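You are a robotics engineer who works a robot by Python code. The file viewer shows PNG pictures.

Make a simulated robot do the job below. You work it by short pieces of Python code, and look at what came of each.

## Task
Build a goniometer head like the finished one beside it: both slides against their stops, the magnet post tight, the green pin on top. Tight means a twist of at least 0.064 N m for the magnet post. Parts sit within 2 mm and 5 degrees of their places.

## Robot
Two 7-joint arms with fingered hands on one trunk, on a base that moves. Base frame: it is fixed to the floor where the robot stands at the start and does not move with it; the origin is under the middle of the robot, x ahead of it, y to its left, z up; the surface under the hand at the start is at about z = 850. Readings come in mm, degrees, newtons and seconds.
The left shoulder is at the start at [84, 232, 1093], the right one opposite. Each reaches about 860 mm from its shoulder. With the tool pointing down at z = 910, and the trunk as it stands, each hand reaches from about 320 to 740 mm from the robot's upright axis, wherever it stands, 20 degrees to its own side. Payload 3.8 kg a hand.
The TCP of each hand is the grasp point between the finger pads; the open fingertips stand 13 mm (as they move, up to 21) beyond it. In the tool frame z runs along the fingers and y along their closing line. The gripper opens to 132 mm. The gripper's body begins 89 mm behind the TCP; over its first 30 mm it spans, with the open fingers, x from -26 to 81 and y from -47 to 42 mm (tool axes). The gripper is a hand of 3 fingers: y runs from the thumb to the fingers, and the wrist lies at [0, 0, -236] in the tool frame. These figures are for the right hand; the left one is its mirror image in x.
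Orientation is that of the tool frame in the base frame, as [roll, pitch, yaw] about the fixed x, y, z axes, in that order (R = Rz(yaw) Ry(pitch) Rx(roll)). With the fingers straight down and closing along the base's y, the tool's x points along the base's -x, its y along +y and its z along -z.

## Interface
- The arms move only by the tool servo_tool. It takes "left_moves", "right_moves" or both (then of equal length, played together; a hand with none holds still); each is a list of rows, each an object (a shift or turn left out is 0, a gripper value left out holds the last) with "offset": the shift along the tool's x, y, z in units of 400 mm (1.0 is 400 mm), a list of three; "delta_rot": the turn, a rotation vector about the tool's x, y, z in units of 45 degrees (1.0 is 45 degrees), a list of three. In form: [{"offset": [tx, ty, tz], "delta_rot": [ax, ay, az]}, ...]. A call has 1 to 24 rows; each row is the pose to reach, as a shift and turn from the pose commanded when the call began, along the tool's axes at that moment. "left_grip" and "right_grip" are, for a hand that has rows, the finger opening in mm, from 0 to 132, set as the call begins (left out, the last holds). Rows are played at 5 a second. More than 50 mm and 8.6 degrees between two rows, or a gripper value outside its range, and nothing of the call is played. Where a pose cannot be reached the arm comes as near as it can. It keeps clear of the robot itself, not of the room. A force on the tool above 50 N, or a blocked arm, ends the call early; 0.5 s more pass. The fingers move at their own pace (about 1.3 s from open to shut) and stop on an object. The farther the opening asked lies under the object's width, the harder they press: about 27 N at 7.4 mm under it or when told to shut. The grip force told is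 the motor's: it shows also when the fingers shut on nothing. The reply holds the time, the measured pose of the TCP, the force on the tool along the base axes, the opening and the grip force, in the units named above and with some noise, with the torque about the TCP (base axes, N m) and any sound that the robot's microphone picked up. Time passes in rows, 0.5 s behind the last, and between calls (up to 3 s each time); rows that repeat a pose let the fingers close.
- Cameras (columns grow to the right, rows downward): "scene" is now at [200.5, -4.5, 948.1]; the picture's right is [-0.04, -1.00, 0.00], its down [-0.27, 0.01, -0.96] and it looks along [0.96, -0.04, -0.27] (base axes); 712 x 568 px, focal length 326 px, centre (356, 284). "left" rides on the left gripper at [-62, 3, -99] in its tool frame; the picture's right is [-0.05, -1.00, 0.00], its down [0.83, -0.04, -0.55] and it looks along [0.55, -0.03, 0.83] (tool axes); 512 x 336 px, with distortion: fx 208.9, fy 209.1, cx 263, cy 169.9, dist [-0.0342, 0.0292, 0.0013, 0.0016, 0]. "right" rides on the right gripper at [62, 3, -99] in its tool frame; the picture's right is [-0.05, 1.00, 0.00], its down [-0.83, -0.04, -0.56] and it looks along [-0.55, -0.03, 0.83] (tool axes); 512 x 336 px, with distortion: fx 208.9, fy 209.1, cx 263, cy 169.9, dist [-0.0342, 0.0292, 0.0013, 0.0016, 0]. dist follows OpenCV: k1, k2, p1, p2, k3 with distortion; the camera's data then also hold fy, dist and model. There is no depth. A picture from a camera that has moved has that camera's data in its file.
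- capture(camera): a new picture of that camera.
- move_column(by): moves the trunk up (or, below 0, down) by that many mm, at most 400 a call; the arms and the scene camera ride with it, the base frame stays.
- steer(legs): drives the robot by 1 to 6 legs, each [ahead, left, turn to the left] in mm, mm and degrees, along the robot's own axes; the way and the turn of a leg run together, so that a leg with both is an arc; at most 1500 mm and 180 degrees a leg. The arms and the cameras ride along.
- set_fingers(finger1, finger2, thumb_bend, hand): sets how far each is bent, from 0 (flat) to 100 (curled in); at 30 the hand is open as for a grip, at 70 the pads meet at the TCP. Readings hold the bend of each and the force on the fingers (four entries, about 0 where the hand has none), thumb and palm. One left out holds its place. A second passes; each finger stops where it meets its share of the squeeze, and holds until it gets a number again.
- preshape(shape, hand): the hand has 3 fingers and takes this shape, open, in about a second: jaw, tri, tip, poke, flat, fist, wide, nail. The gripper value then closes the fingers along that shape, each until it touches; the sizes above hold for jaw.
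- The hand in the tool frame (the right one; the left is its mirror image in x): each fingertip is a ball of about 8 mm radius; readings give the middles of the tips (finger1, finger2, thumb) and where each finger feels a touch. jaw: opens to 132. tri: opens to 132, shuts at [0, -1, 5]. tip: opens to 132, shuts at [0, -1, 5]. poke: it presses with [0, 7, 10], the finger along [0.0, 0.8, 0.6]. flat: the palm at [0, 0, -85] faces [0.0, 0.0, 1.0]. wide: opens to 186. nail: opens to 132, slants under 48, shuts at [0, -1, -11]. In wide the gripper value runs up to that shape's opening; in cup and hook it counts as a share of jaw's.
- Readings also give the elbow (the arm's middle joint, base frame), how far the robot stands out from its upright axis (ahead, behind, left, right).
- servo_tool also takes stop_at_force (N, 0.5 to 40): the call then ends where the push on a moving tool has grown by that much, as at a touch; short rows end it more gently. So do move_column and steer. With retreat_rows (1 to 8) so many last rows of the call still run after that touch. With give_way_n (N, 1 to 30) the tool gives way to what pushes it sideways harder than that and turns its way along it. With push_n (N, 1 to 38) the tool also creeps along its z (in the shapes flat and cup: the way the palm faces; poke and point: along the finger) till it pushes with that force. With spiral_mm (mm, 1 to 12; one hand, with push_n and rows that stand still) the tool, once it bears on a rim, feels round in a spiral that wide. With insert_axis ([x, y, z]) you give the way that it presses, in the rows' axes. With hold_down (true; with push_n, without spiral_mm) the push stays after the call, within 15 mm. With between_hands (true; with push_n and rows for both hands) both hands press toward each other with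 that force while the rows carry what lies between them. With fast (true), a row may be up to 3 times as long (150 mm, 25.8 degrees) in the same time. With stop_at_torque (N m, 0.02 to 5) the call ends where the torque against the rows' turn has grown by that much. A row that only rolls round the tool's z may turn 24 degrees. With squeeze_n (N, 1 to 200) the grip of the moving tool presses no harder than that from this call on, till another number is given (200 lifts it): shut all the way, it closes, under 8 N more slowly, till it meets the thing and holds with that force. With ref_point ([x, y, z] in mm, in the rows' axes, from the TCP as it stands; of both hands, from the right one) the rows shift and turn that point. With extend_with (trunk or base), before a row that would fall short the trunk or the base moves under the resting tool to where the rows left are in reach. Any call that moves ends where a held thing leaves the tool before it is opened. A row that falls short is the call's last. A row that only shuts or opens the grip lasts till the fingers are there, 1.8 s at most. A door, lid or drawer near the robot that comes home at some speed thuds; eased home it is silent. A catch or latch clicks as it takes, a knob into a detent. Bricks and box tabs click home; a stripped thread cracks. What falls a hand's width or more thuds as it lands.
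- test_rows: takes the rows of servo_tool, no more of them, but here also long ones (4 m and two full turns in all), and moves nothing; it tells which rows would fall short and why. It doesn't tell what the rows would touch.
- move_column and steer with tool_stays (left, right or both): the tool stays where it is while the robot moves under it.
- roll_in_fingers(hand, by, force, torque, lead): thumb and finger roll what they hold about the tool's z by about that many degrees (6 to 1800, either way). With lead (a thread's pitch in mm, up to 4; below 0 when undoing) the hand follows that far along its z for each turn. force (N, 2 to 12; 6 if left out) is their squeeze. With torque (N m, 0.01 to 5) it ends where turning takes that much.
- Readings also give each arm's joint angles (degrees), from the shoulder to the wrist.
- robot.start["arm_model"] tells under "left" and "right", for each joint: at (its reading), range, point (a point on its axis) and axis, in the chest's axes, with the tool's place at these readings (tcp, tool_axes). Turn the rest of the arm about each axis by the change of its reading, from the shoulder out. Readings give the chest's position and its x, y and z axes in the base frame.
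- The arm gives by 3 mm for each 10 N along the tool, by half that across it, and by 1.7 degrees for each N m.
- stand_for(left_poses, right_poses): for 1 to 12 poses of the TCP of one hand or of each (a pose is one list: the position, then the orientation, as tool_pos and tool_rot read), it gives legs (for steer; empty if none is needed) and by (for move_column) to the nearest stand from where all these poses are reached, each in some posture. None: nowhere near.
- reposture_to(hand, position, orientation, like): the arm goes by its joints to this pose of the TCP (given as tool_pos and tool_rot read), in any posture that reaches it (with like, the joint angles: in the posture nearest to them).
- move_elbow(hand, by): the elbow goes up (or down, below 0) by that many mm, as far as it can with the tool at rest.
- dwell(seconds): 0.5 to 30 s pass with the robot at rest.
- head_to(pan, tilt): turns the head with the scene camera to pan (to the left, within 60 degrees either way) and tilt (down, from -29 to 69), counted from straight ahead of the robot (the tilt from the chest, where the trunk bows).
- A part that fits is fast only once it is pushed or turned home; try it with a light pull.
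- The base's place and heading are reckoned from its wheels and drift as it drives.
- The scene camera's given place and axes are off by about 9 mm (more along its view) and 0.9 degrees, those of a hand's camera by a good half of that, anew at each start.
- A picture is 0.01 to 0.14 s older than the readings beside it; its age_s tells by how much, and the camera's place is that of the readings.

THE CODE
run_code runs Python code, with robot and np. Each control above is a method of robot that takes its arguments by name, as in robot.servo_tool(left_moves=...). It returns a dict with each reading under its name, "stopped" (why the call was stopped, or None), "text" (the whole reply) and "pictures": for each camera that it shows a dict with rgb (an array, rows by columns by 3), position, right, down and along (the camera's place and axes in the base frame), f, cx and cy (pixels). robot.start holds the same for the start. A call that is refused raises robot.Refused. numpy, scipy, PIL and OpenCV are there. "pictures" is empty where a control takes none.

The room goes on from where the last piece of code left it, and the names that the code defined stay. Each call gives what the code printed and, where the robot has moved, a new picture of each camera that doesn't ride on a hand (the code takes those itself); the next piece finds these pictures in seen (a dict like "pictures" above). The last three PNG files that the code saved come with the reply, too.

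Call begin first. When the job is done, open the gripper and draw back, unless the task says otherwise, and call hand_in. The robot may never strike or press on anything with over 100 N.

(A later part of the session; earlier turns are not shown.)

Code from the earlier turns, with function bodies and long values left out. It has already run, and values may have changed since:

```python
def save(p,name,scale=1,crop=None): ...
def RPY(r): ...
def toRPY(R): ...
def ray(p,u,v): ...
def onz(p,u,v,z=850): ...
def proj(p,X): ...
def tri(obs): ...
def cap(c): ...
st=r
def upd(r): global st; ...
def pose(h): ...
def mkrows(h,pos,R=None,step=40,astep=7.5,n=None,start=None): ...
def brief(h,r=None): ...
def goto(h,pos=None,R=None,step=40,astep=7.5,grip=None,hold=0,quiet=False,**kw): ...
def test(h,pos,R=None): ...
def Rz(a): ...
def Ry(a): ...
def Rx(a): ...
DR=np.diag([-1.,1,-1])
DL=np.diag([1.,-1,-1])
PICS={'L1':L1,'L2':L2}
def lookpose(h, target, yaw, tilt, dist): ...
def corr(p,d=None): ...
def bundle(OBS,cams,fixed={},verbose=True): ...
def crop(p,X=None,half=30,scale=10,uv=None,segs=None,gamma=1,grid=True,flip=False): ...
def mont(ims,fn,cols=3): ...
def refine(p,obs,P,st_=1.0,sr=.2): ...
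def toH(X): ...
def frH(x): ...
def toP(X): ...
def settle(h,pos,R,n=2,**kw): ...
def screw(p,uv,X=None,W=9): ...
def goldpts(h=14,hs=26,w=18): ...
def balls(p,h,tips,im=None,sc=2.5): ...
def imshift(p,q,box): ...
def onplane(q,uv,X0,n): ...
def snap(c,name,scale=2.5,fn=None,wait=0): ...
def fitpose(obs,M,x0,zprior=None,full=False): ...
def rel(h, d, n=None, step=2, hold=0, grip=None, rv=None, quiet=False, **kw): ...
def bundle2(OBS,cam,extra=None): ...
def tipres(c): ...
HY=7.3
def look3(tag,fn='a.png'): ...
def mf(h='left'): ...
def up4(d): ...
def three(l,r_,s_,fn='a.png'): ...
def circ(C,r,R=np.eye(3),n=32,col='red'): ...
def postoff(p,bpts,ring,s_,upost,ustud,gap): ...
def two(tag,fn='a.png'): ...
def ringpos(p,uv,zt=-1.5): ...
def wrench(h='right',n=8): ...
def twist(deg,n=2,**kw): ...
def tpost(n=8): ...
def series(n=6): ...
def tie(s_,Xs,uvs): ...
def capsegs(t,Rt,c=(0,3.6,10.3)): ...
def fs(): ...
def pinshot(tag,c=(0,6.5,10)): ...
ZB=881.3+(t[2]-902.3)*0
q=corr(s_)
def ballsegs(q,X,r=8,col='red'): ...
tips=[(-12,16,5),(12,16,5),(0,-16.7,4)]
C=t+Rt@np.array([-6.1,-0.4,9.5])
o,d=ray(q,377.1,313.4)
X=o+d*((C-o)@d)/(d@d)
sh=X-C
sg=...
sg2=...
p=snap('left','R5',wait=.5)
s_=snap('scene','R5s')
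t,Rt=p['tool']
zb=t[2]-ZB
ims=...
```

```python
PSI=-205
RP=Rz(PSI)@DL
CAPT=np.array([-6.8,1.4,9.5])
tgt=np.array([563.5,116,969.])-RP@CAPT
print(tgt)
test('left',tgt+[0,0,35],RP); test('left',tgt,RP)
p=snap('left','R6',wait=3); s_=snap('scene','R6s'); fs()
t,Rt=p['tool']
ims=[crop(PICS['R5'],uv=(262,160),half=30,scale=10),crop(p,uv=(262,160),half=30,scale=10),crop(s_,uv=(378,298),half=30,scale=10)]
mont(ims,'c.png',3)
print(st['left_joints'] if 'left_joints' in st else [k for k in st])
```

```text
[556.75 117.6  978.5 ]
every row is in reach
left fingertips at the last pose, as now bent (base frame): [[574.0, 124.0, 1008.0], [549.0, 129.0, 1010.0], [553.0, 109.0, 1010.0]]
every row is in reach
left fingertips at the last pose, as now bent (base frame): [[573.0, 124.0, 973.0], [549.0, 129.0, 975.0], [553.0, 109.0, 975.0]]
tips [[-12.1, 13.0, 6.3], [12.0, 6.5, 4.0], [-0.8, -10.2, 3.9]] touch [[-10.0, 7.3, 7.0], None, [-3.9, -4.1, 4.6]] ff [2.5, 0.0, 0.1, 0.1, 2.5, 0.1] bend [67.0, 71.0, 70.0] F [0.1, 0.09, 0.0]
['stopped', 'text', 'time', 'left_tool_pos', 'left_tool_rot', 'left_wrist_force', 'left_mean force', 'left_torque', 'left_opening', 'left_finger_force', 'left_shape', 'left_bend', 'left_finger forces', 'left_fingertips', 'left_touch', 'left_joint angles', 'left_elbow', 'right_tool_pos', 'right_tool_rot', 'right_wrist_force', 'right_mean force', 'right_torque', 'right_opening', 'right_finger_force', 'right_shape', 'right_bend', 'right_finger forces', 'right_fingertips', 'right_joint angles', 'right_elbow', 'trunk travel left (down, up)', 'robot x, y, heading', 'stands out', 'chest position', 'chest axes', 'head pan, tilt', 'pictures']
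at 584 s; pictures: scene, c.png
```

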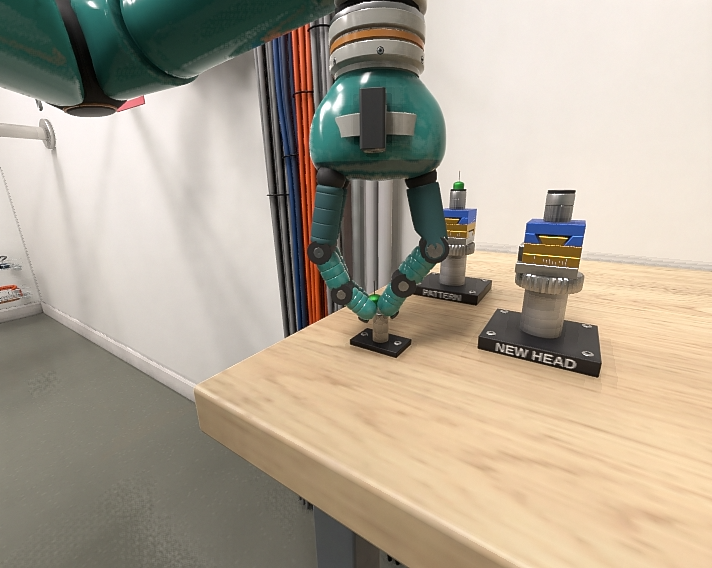

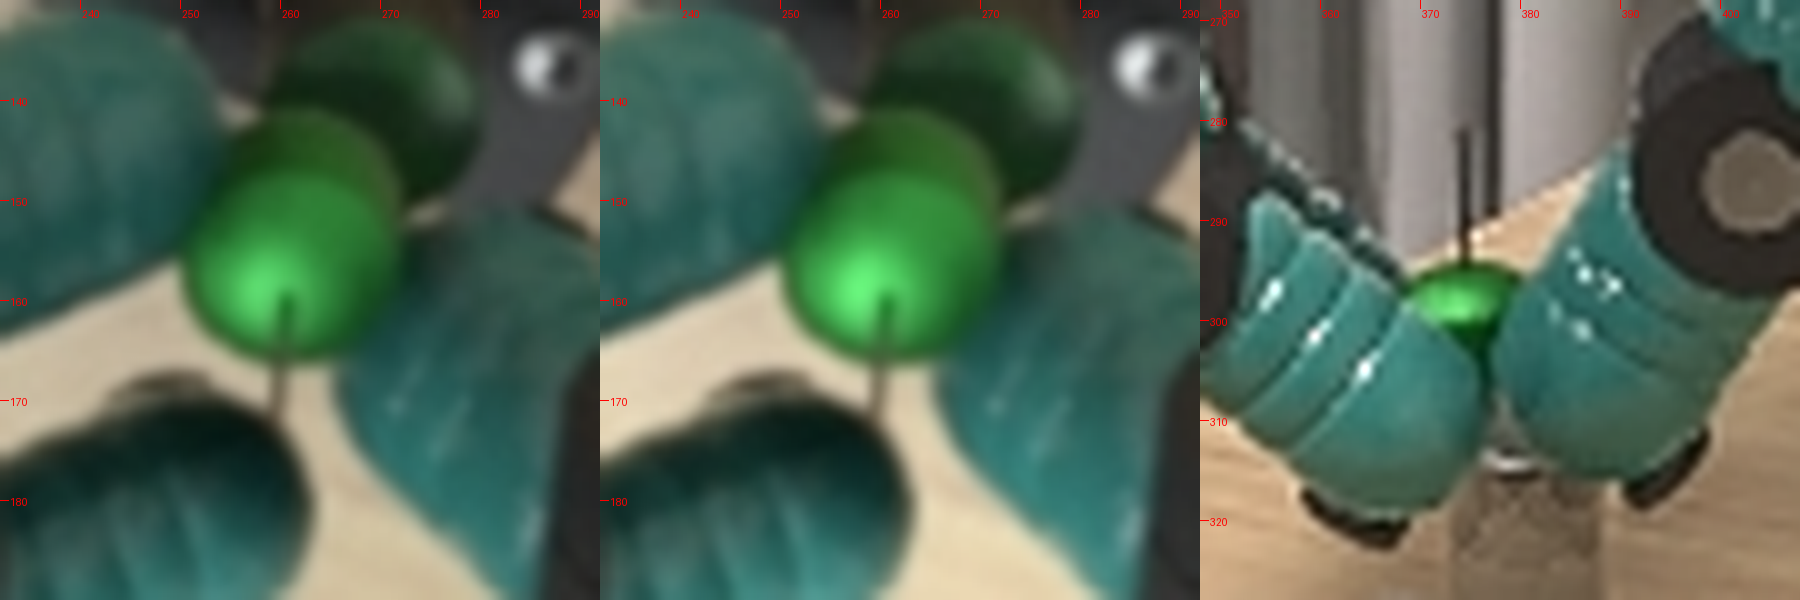

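```python
rel('left',[0,0,20],step=4)
p0,R0=pose('left')
r=goto('left',[p0[0],p0[1],1012],R0,step=10,stop_at_force=6)
fs()
p=snap('left','R7',wait=.5)
print(imshift(PICS['R6'],p,(251,148,268,165)))
ok=st['left_finger forces'][0]>1.5 and not r['stopped']
if ok:
    r=goto('left',[tgt[0],tgt[1],1012],RP,step=9,astep=4,hold=2)
    upd(robot.head_to(pan=12,tilt=6))
    p=snap('left','R8',wait=.5,fn='a.png'); s_=snap('scene','R8s'); fs()
    print(p['tool'][0], st['left_joint angles'])
    mont([crop(PICS['R7'],uv=(262,150),half=40,scale=8),crop(p,uv=(262,150),half=40,scale=8),crop(s_,np.array([563.5,116,985]),half=40,scale=8)],'c.png',3)
```

```text
left pos [470.2, 214.4, 914.7] rot [180.0, 0.0, -146.2] F [-0.2, -0.2, -0.4] T [0.03, -0.03, -0.01] open 2.1 gf 2.1 stop None t 585.1
left pos [471.5, 213.7, 1011.4] rot [180.0, 0.0, -146.2] F [0.9, 0.3, -0.6] T [0.01, 0.01, 0.01] open 2.1 gf 2.7 stop None t 589.4
tips [[-12.1, 13.0, 6.3], [12.0, 6.5, 4.0], [-0.8, -10.2, 3.9]] touch [[-9.8, 7.5, 5.9], None, [-4.7, -4.4, 5.2]] ff [2.5, 0.0, 0.2, 0.1, 2.5, 0.1] bend [67.0, 71.0, 70.0] F None
[ 0.19 -0.32]
left pos [554.5, 117.1, 1011.4] rot [-179.9, -0.3, 155.0] F [0.3, 0.2, 0.0] T [-0.02, 0.01, -0.01] open 2.1 gf 2.1 stop None t 593.4
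tips [[-12.1, 13.0, 6.3], [12.0, 6.5, 4.0], [-0.8, -10.2, 3.9]] touch [[-10.6, 7.6, 6.3], None, [-5.1, -4.4, 5.3]] ff [2.5, 0.0, 0.0, 0.1, 2.5, 0.0] bend [67.0, 71.0, 70.0] F [0.0, 0.08, 0.17]
[ 554.03  117.48 1012.26] [106.7, 54.9, -48.2, 106.5, -79.6, 112.3, -36.8]
at 595 s; pictures: scene, a.png, c.png
```

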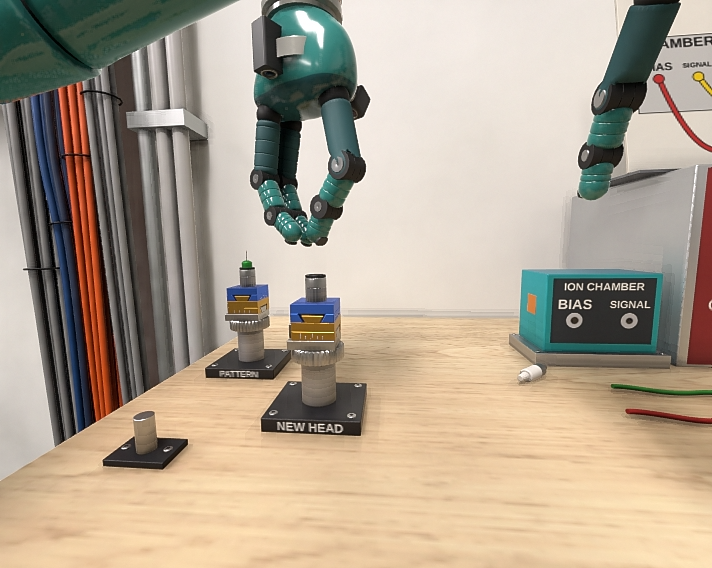

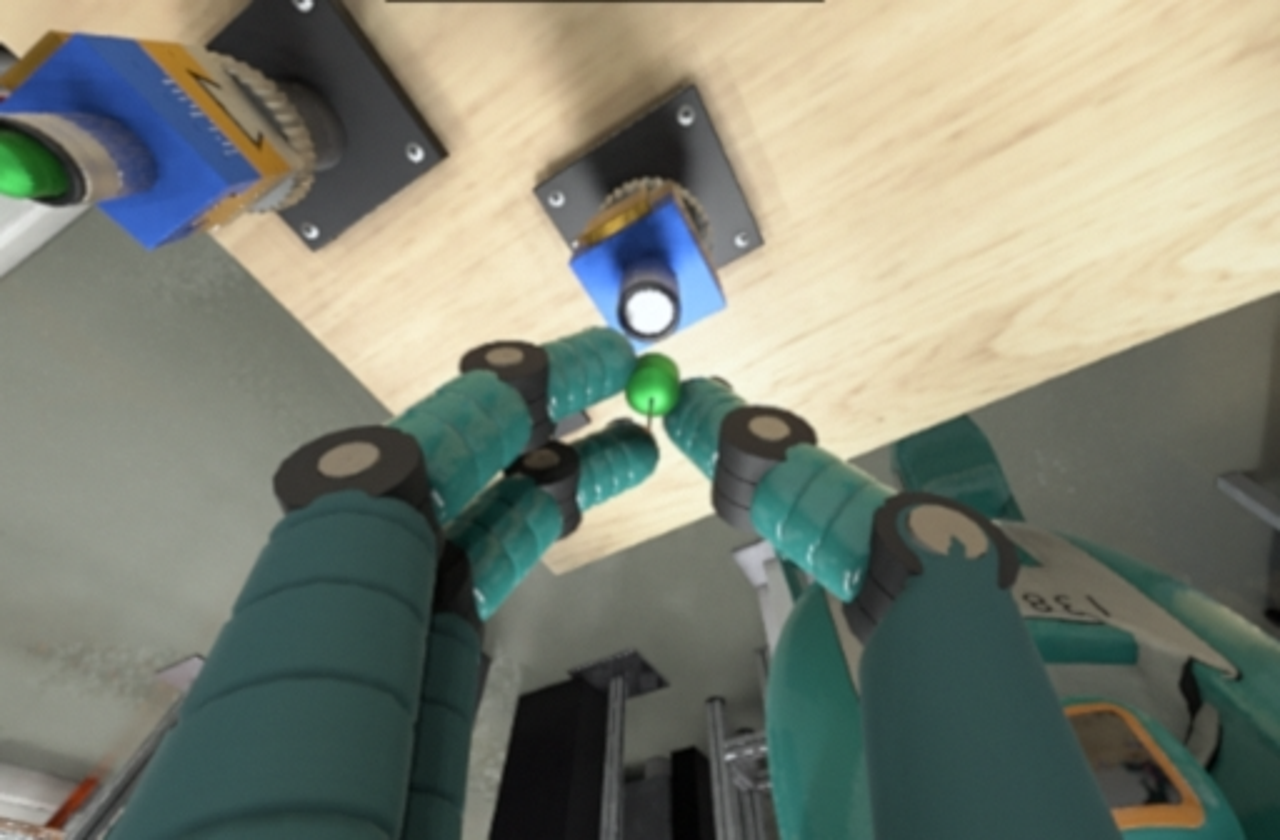

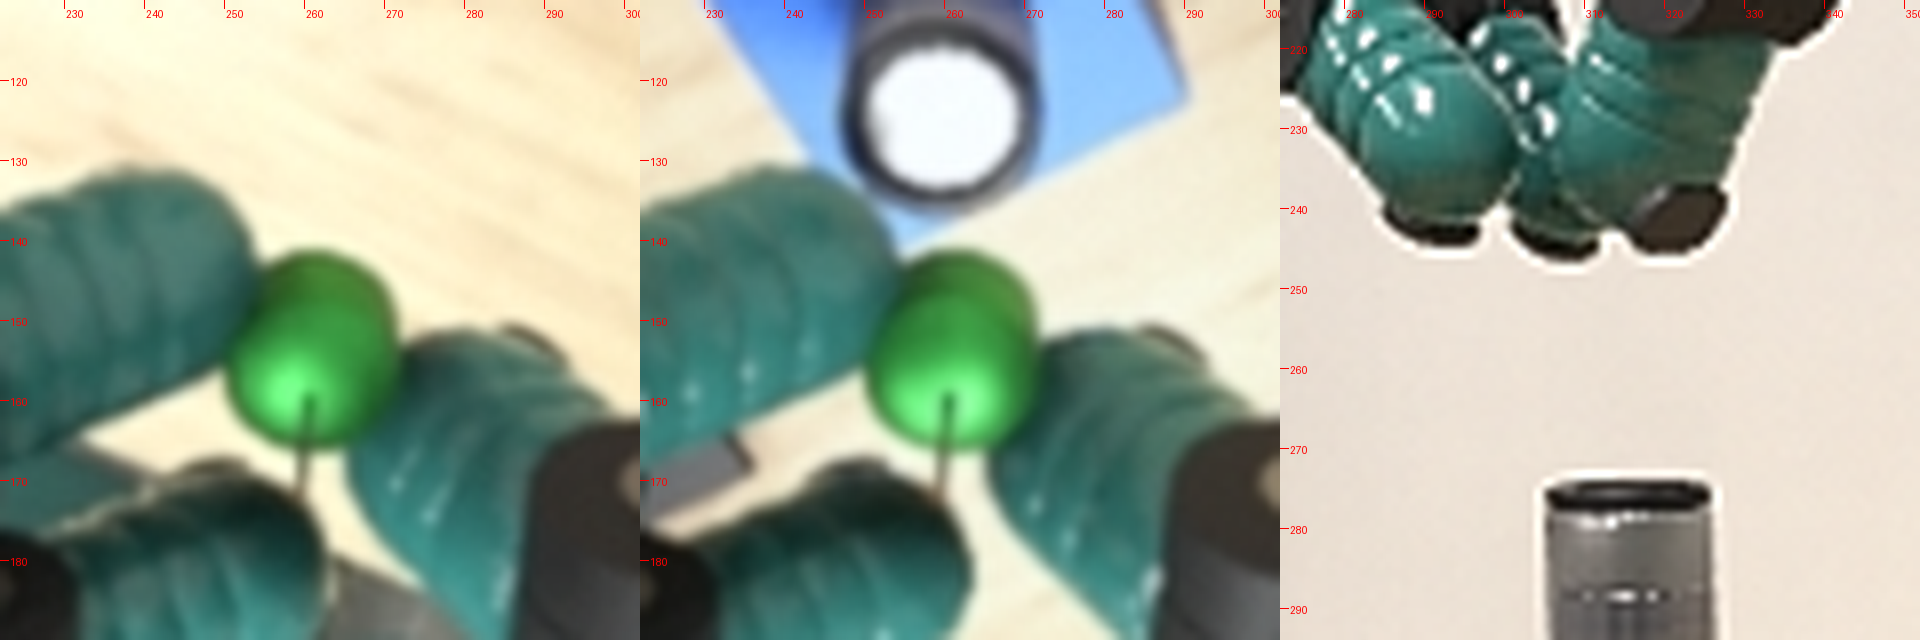

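```python
p=PICS['R8']; q=corr(p); t,Rt=p['tool']
for z in (967,968,969,970):
    X=onz(q,259.6,124.2,z); print(z,X,Rt.T@(X-t))
for dist in (190,215):
    P_,R_=lookpose('right',[563.5,116,975],HY+90,50,dist); print(dist,P_,P_+R_@[62,3,-99]); test('right',P_,R_)
print(pose('right'), st['right_joint angles'], st['right_elbow'])
sg=circ([563.5,116,969],8.75)+circ([563.5,116,967],6.5,col='yellow')
mont([crop(p,uv=(260,125),half=40,scale=10,segs=sg)],'c.png',1)
```

```text
967 [562.28 116.68 967.  ] [-7.94  2.74 45.24]
968 [562.65 116.52 968.  ] [-8.34  2.75 44.24]
969 [563.03 116.35 969.  ] [-8.75  2.76 43.24]
970 [563.41 116.19 970.  ] [-9.16  2.77 42.23]
190 [570.1   43.21 979.57] [581.83 -71.93 995.71]
every row is in reach
right fingertips at the last pose, as now bent (base frame): [[498.0, 31.0, 967.0], [496.0, 46.0, 985.0], [645.0, 56.0, 977.0]]
215 [572.51  18.48 982.29] [584.24 -96.65 998.44]
every row is in reach
right fingertips at the last pose, as now bent (base frame): [[500.0, 6.0, 969.0], [498.0, 22.0, 988.0], [647.0, 31.0, 980.0]]
(array([ 490.9,  -98.8, 1038.2]), array([[ 0.13, -0.99,  0.01],
       [-0.99, -0.13,  0.  ],
       [-0.  , -0.01, -1.  ]])) [129.5, 63.8, -71.3, 116.8, -63.7, 95.1, 76.9] [435.7, -389.6, 1236.3]
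at 595 s; pictures: scene, c.png
```

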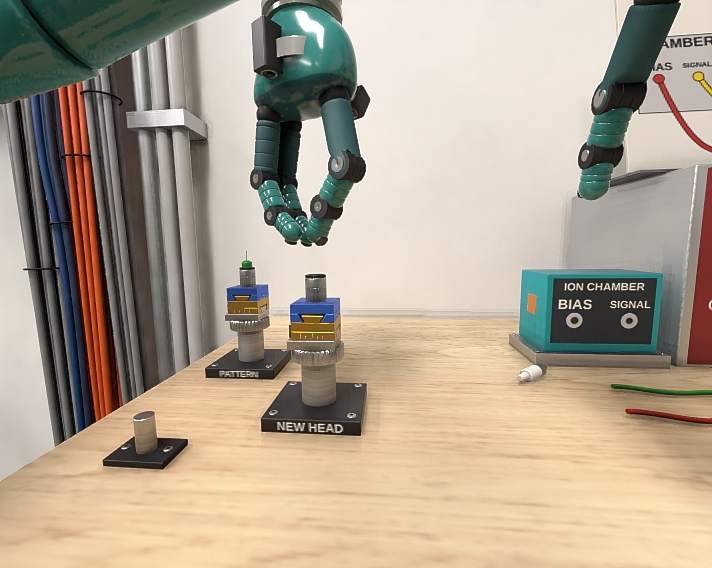

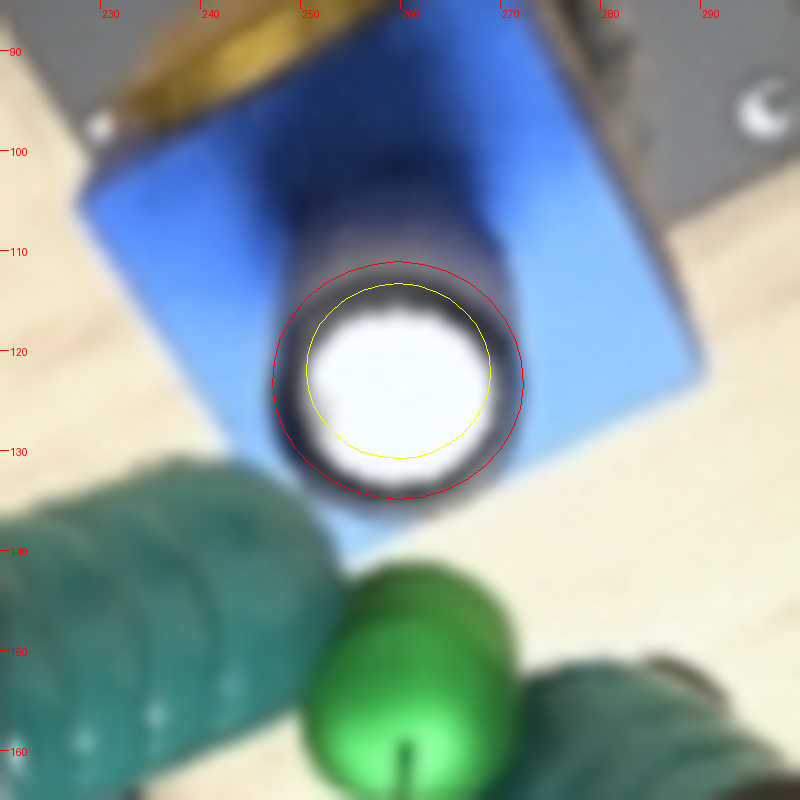

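```python
r=goto('right',[560,-100,1010],Rz(HY+90)@Ry(-35)@DR,step=25,astep=6)
P_,R_=lookpose('right',[563.5,116,978],HY+90,50,190)
r=goto('right',P_,R_,step=15,astep=5,hold=2)
pr=snap('right','R9r',wait=.5,fn='a.png'); p=snap('left','R9'); s_=snap('scene','R9s'); fs()
t,Rt=p['tool']; print(t)
sg=circ([563.5,116,969],8.75)+capsegs(t,Rt,CAPT)
mont([crop(p,uv=(260,140),half=40,scale=8),crop(pr,np.array([563.5,116,990]),half=40,scale=8,segs=sg),crop(pr,np.array([563.5,116,990]),half=40,scale=8)],'c.png',3)
```

```text
right pos [563.0, -100.2, 1010.0] rot [-179.7, 35.1, -82.6] F [0.6, -0.1, 0.3] T [0.01, 0.0, -0.03] open 131.8 gf 0.0 stop None t 596.9
right pos [569.3, 44.0, 981.4] rot [179.5, 50.0, -83.0] F [0.1, 0.2, 0.4] T [0.0, 0.01, 0.05] open 131.8 gf 0.2 stop None t 599.4
tips [[-12.1, 13.0, 6.3], [12.0, 6.5, 4.0], [-0.8, -10.2, 3.9]] touch [[-9.7, 6.8, 5.6], None, [-4.1, -4.0, 5.3]] ff [2.4, 0.2, 0.0, 0.0, 2.4, 0.0] bend [67.0, 71.0, 70.0] F [0.07, 0.36, -0.18]
[ 553.93  117.38 1012.26]
at 600 s; pictures: scene, a.png, c.png
```

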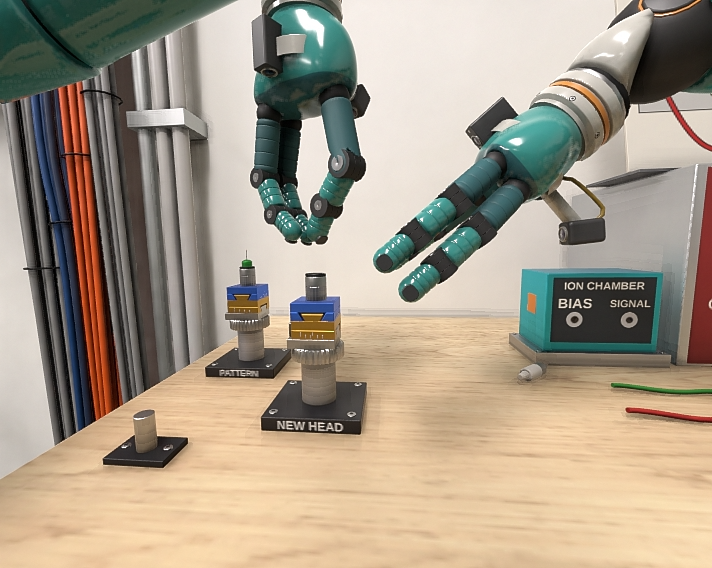

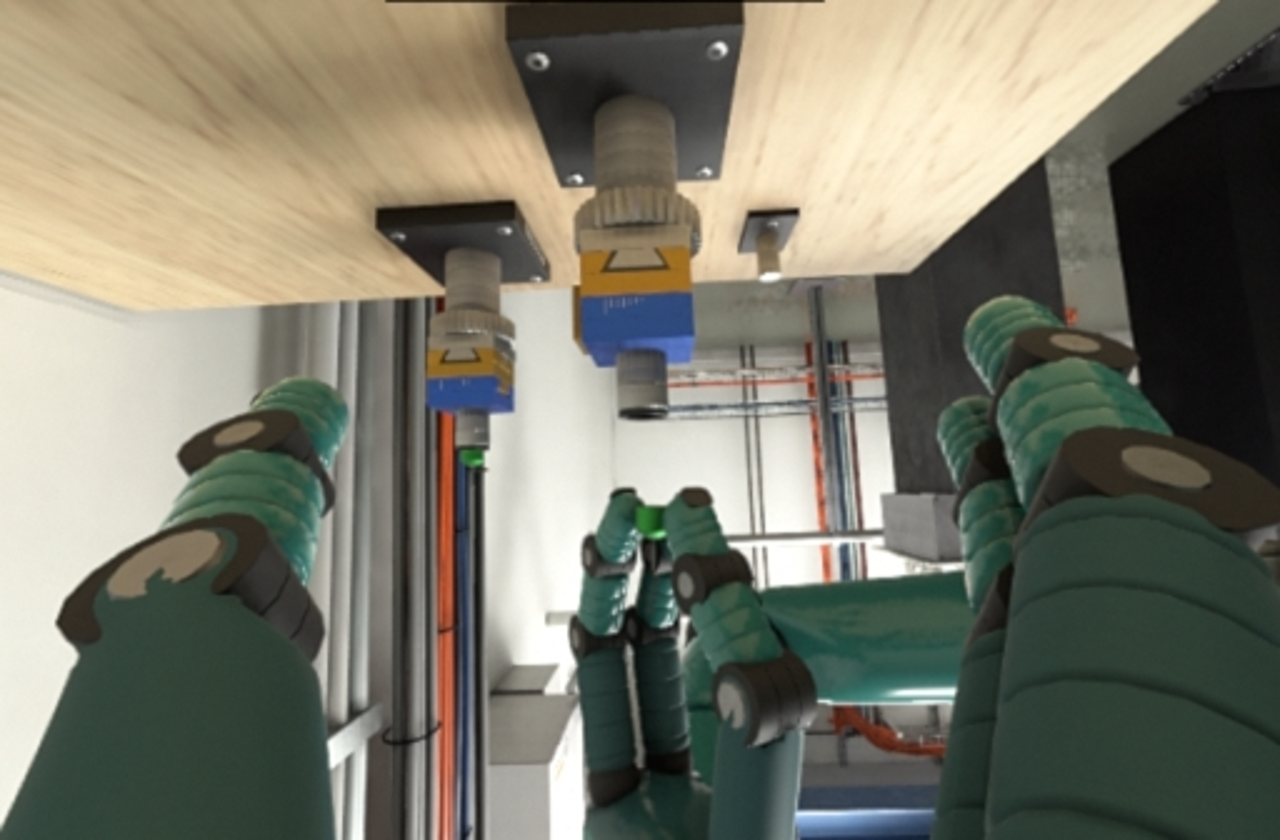

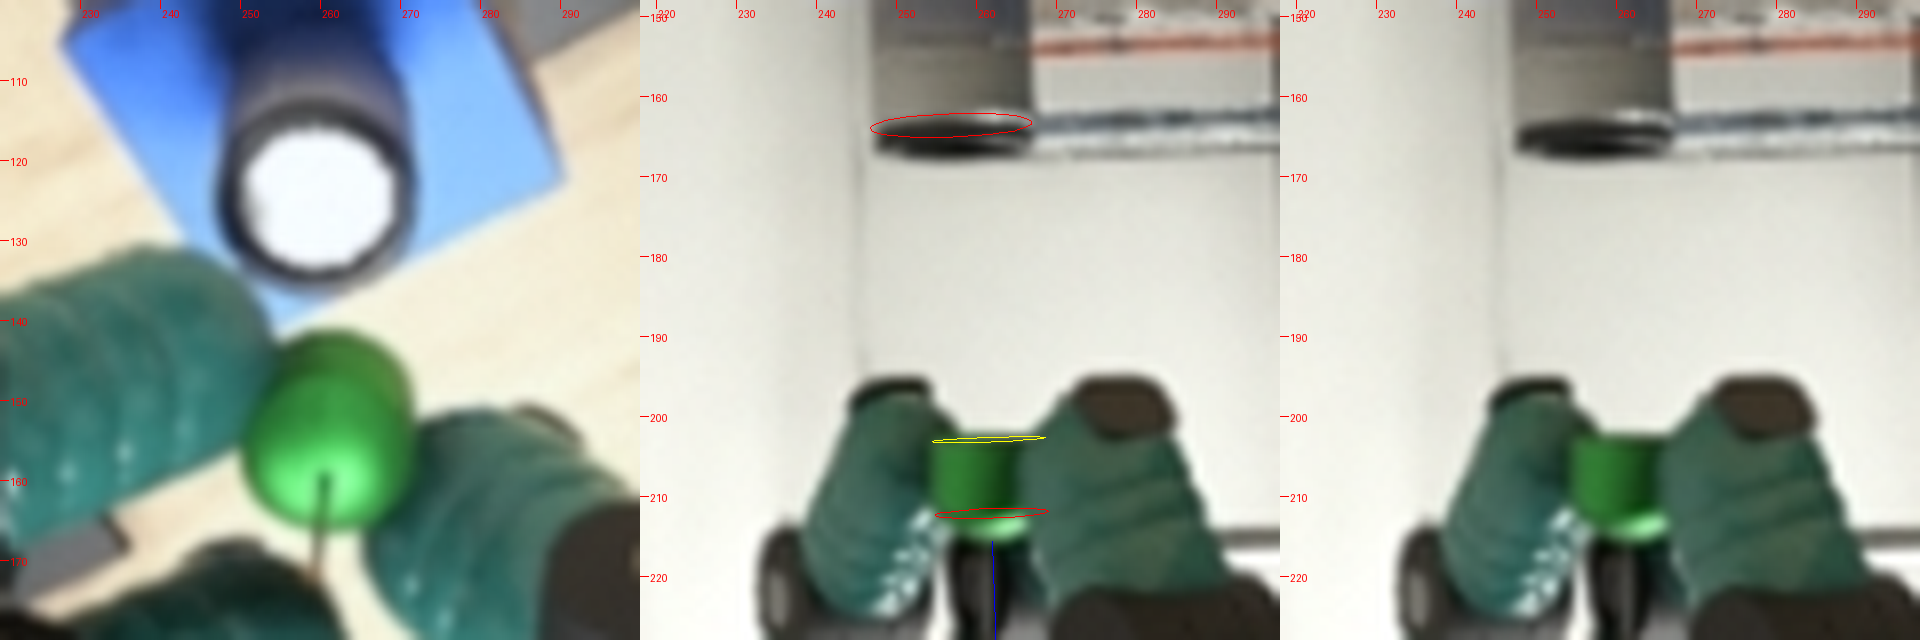

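```python
rel('left',[2.6,0.4,-21],step=2,hold=2,stop_at_force=2)
def look3(tag,ring=None,c=CAPT):
    p=snap('left',tag,wait=.5); pr=snap('right',tag+'r'); s_=snap('scene',tag+'s'); fs()
    t,Rt=p['tool']; print('tcp',t)
    sg=capsegs(t,Rt,c)
    if ring is not None:
        X=t+Rt@np.array(ring); sg+=circ(X,8.75,col='cyan')
    a=[crop(p,uv=(261,148),half=26,scale=12,segs=sg),crop(pr,uv=(257,175),half=26,scale=12).rotate(0),crop(s_,uv=(313,268),half=26,scale=12),crop(p,uv=(261,148),half=26,scale=12)]
    mont(a,'c.png',2)
    return p,pr,s_
CAPT=np.array([-6.8,1.3,9.5])
look3('R10',ring=(-6.8,1.3,19.8),c=CAPT);
```

```text
left pos [557.8, 118.5, 991.2] rot [-179.9, -0.2, 155.1] F [-0.5, 0.3, 0.6] T [-0.03, -0.01, 0.01] open 2.1 gf 2.3 stop None t 602.7
tips [[-12.1, 13.0, 6.3], [12.0, 6.5, 4.0], [-0.8, -10.2, 3.9]] touch [[-9.9, 6.9, 5.7], None, [-4.1, -3.8, 4.3]] ff [2.5, 0.1, 0.1, 0.0, 2.5, 0.0] bend [67.0, 71.0, 70.0] F [0.07, -0.25, -0.06]
tcp [559.16 119.16 990.98]
at 603 s; pictures: scene, c.png
```

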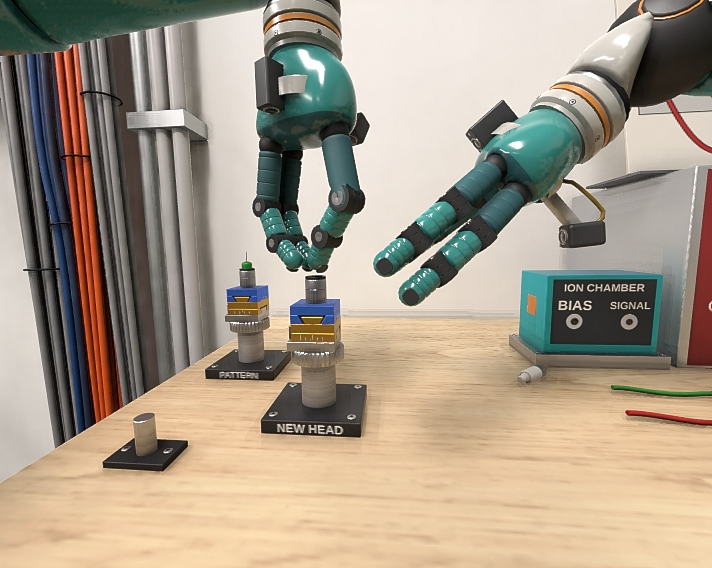

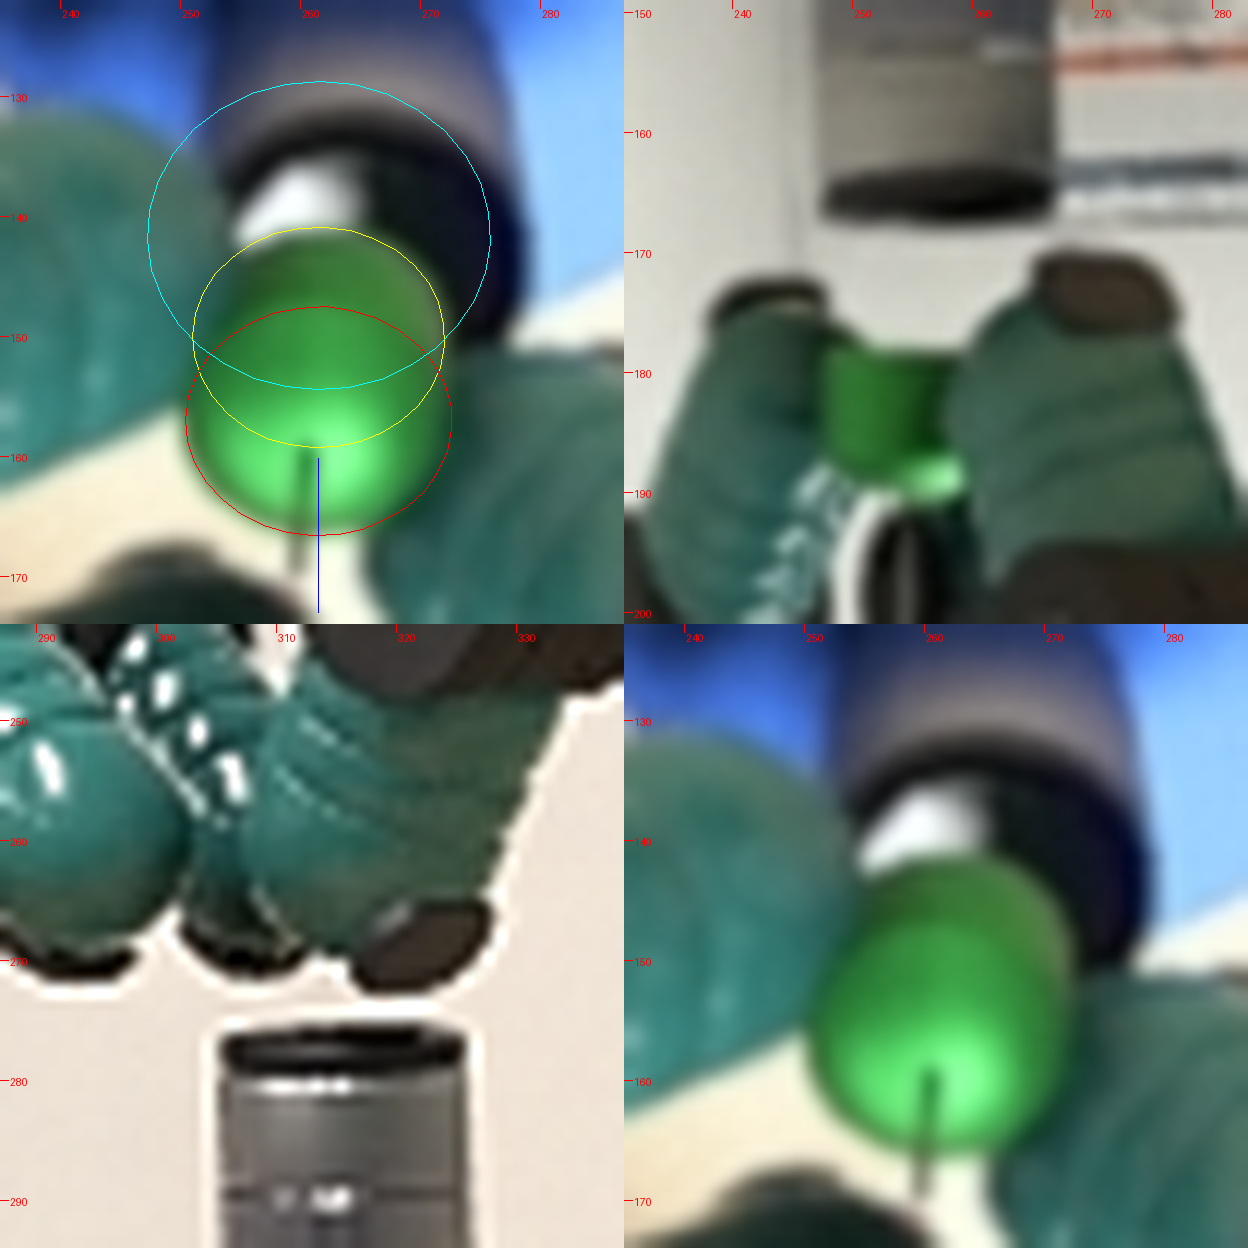

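```python
rel('left',[-2.6,-0.7,-2],n=3,hold=2,stop_at_force=2)
look3('R11',ring=(-6.8,1.3,18),c=CAPT);
```

```text
left pos [555.2, 118.7, 989.9] rot [-179.9, -0.1, 155.1] F [-0.4, -0.4, -0.3] T [0.0, 0.05, -0.01] open 2.1 gf 2.3 stop None t 604.4
tips [[-12.1, 13.0, 6.3], [12.0, 6.5, 4.0], [-0.8, -10.2, 3.9]] touch [[-9.6, 6.5, 6.8], None, [-3.7, -4.5, 5.4]] ff [2.4, 0.0, 0.1, 0.1, 2.5, 0.0] bend [67.0, 71.0, 70.0] F [-0.43, 0.19, -0.25]
tcp [555.59 117.52 991.13]
at 605 s; pictures: scene, c.png
```

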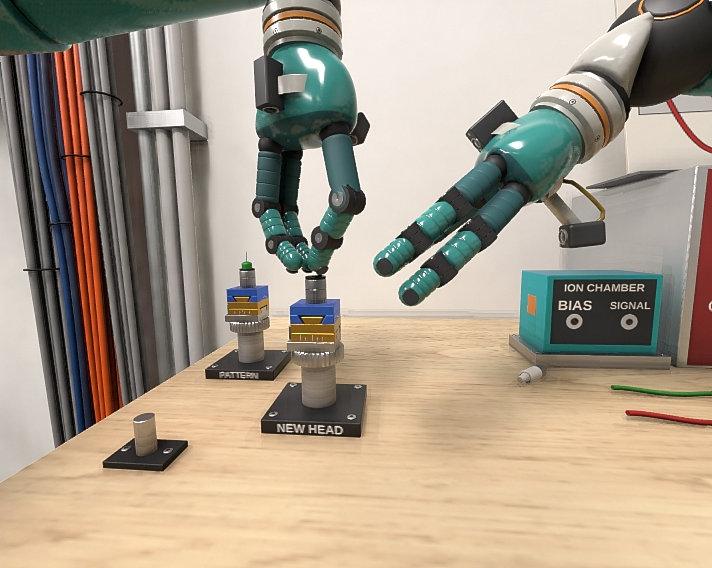

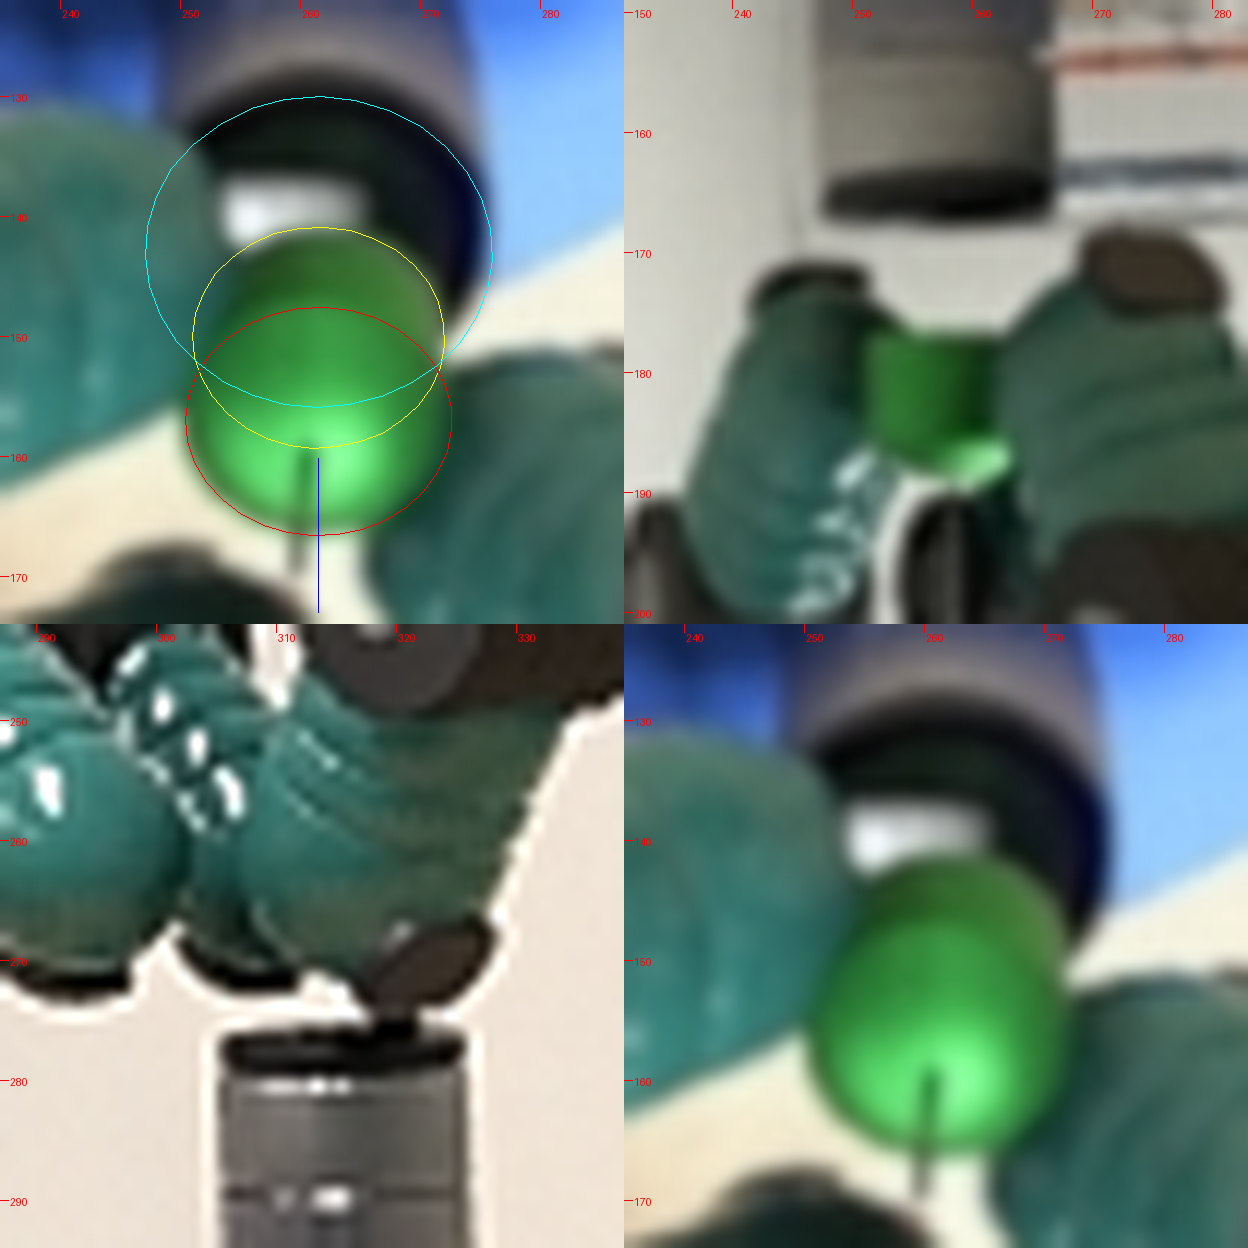

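```python
rel('left',[0.2,0,-4.5],n=5,hold=2,stop_at_force=1.5)
look3('R12',ring=(-6.8,1.3,14.5),c=CAPT);
```

```text
left pos [555.9, 118.4, 984.9] rot [-179.9, -0.2, 155.1] F [-0.1, 0.5, 0.8] T [0.01, -0.03, -0.01] open 2.1 gf 2.5 stop None t 606.5
tips [[-12.1, 13.0, 6.3], [12.0, 6.5, 4.0], [-0.8, -10.2, 3.9]] touch [[-10.7, 7.6, 6.2], None, [-3.3, -4.0, 4.5]] ff [2.7, 0.0, 0.1, 0.1, 2.5, 0.0] bend [67.0, 71.0, 70.0] F [0.0, 0.06, 0.17]
tcp [555.29 119.24 985.79]
at 607 s; pictures: scene, c.png
```

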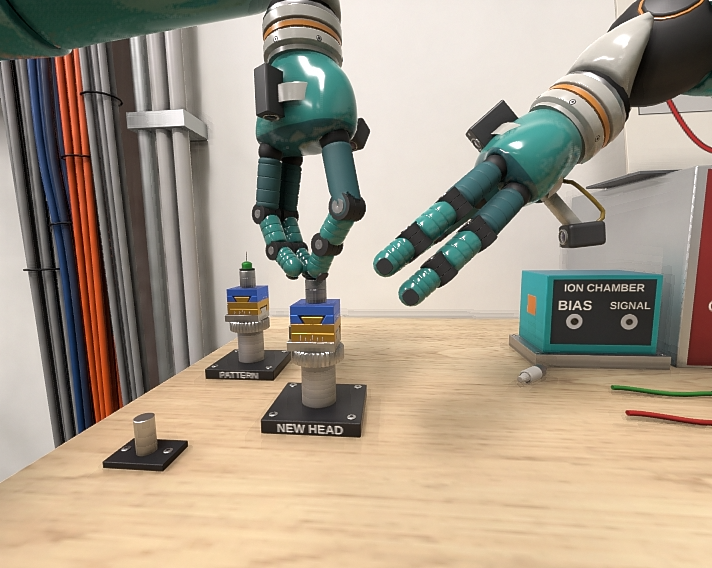

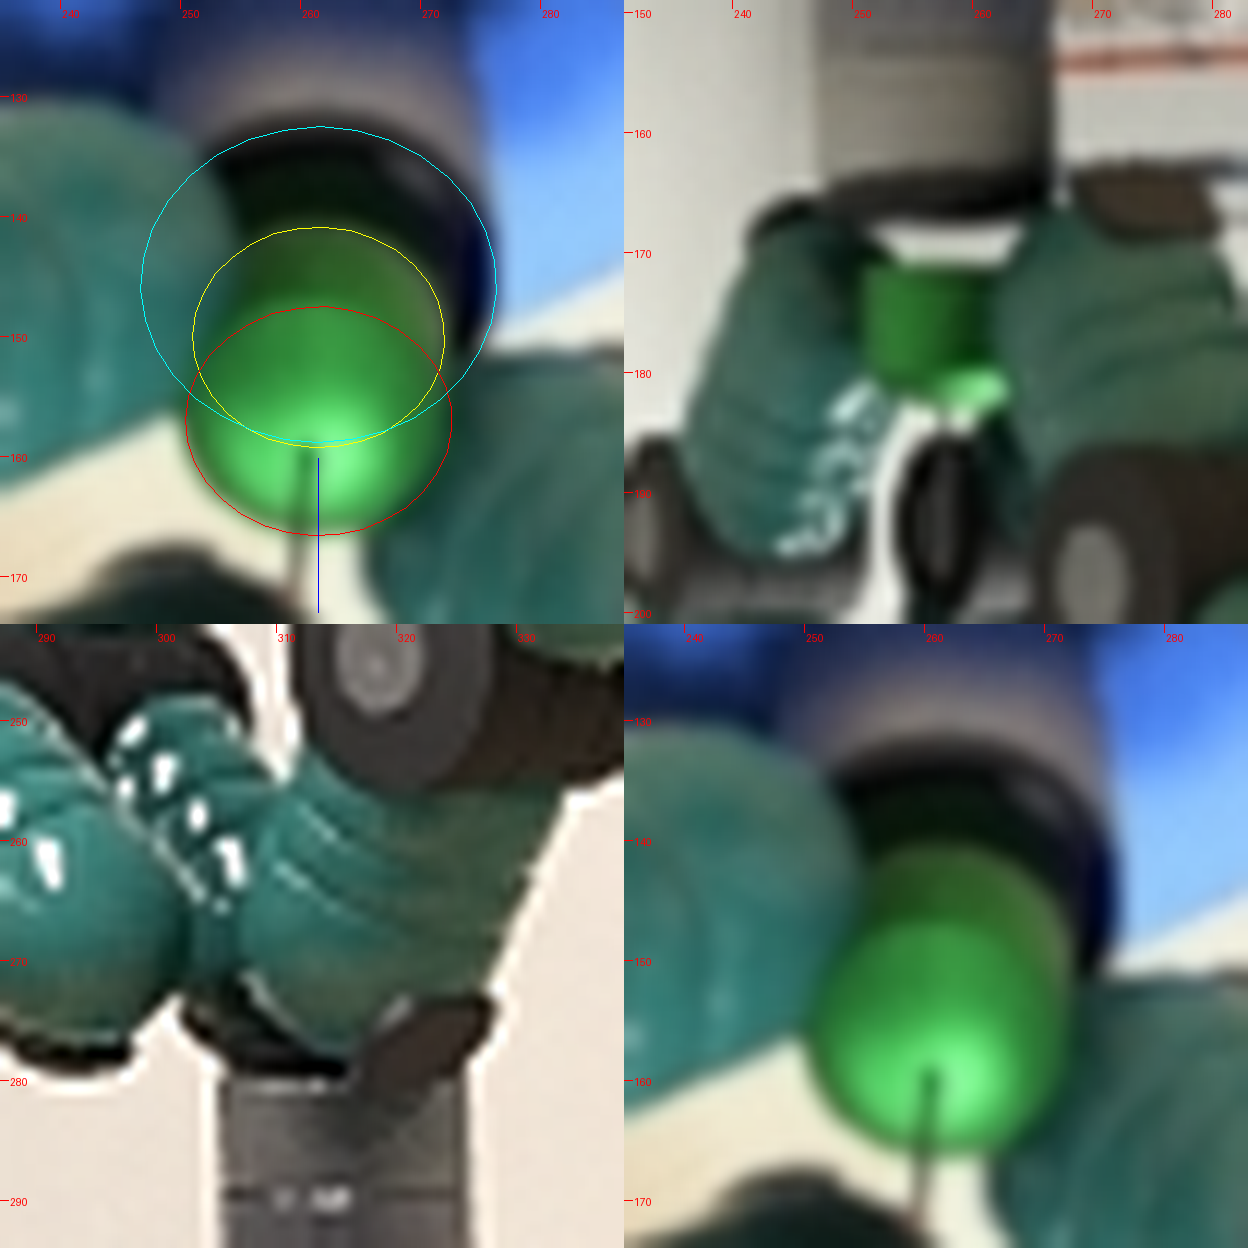

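```python
rel('left',[0.4,0,-2.0],n=4,hold=2,stop_at_force=1.5)
look3('R13',ring=(-6.8,1.3,12),c=CAPT);
```

```text
left pos [554.9, 118.7, 984.1] rot [-179.9, -0.1, 155.1] F [0.7, 1.0, 0.9] T [0.03, -0.04, 0.0] open 2.1 gf 2.3 stop stopped in row 5 (left hand): the force on the tool changed by as much as was asked; the commanded pose now lies on the row's line, as far along as the tool got t 608.5
tips [[-12.1, 13.0, 6.3], [12.0, 6.5, 4.0], [0.6, -9.1, 3.2]] touch [[-9.9, 6.2, 6.5], None, [-3.2, -4.3, 4.5]] ff [3.1, 0.0, 0.1, 0.0, 2.6, 0.1] bend [67.0, 71.0, 70.0] F [0.17, 0.1, 0.49]
tcp [555.7  118.03 984.6 ]
at 609 s; pictures: scene, c.png
```

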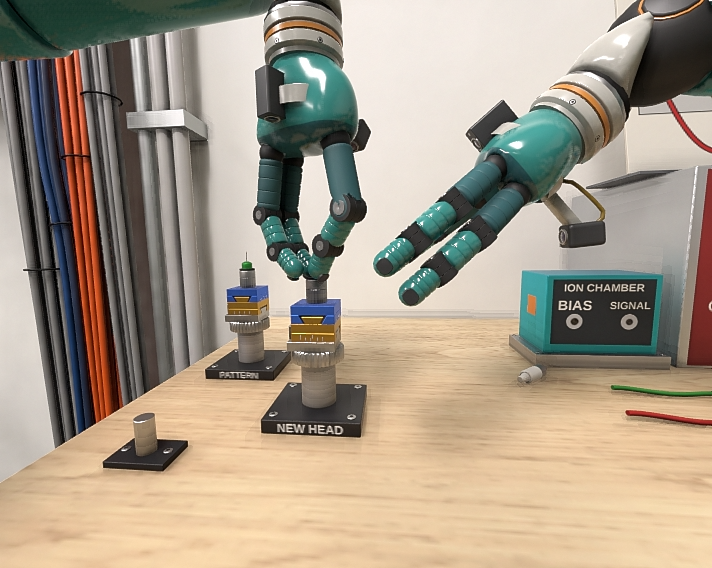

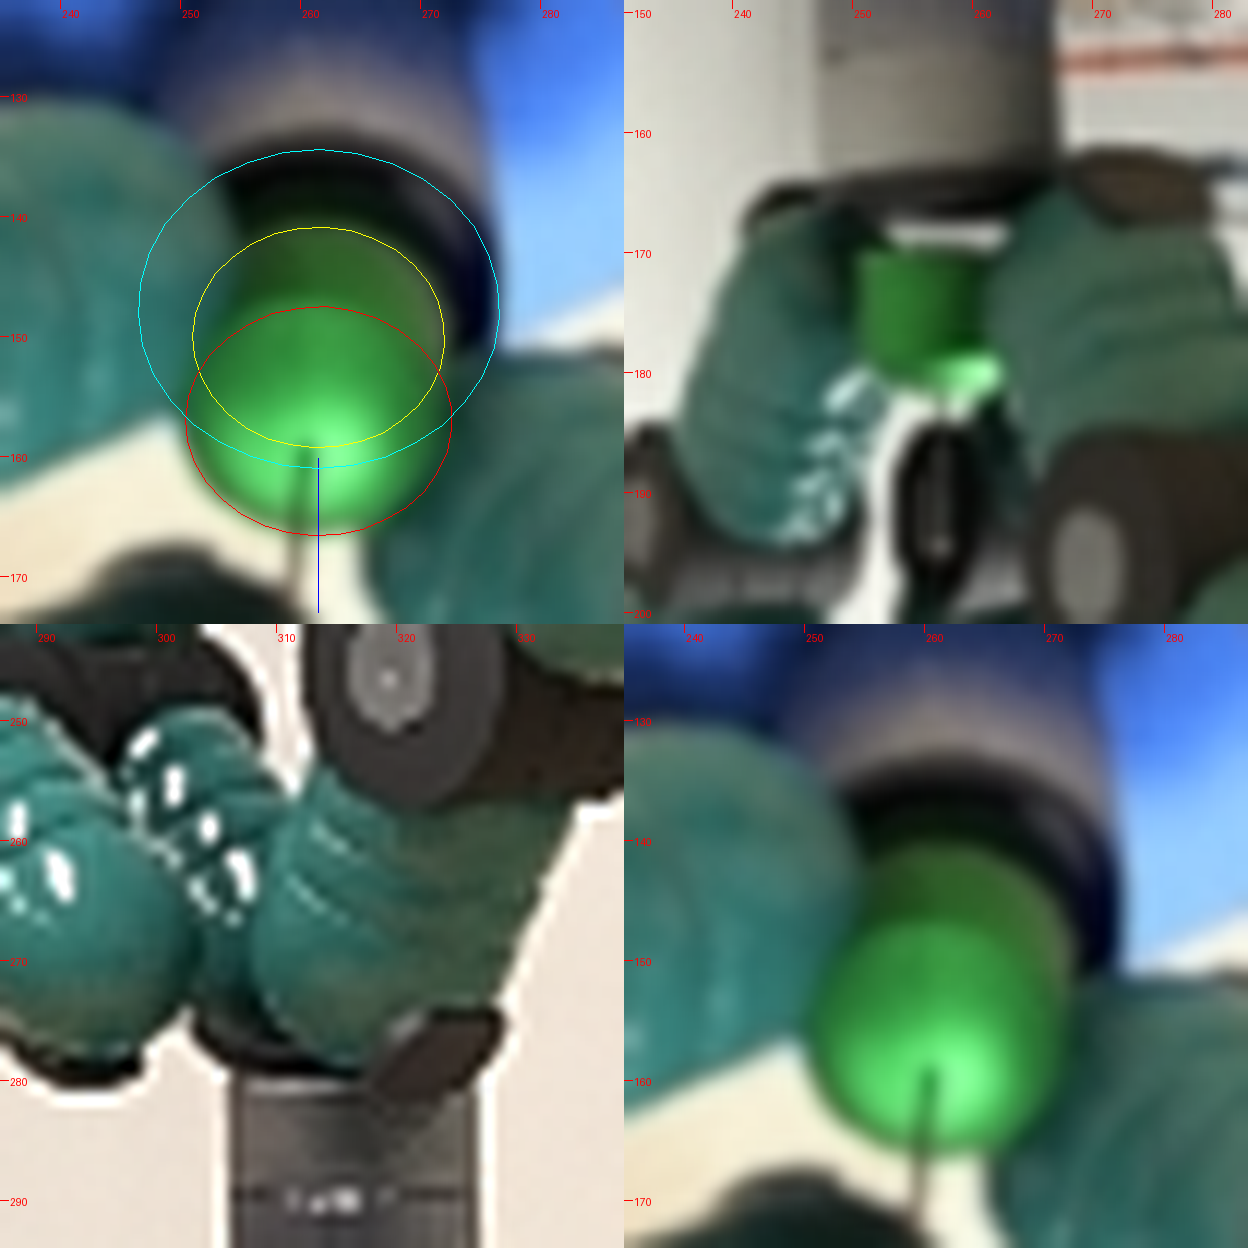

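```python
a,b=PICS['R12s'],PICS['R13s']
for nm,box in dict(plate=(260,380,370,440),blue=(286,296,345,322),gold=(286,322,345,342),pattern=(205,280,285,380),ion=(520,270,670,360),post=(303,283,330,300)).items():
    print(nm,imshift(a,b,box))
a,b=PICS['R12r'],PICS['R13r']
for nm,box in dict(plate=(200,5,300,75),blue=(228,95,282,147),post=(243,142,270,160)).items():
    print(nm,imshift(a,b,box))
```

```text
plate [0.05 0.01]
blue [0.57 0.01]
gold [ 0.1  -0.17]
pattern [ 0.06 -0.08]
ion [0.05 0.02]
post [ 0.56 -0.25]
plate [ 0.02 -0.09]
blue [ 0.13 -0.16]
post [ 0.29 -0.23]
at 609 s; pictures: none, as the robot has not moved
```

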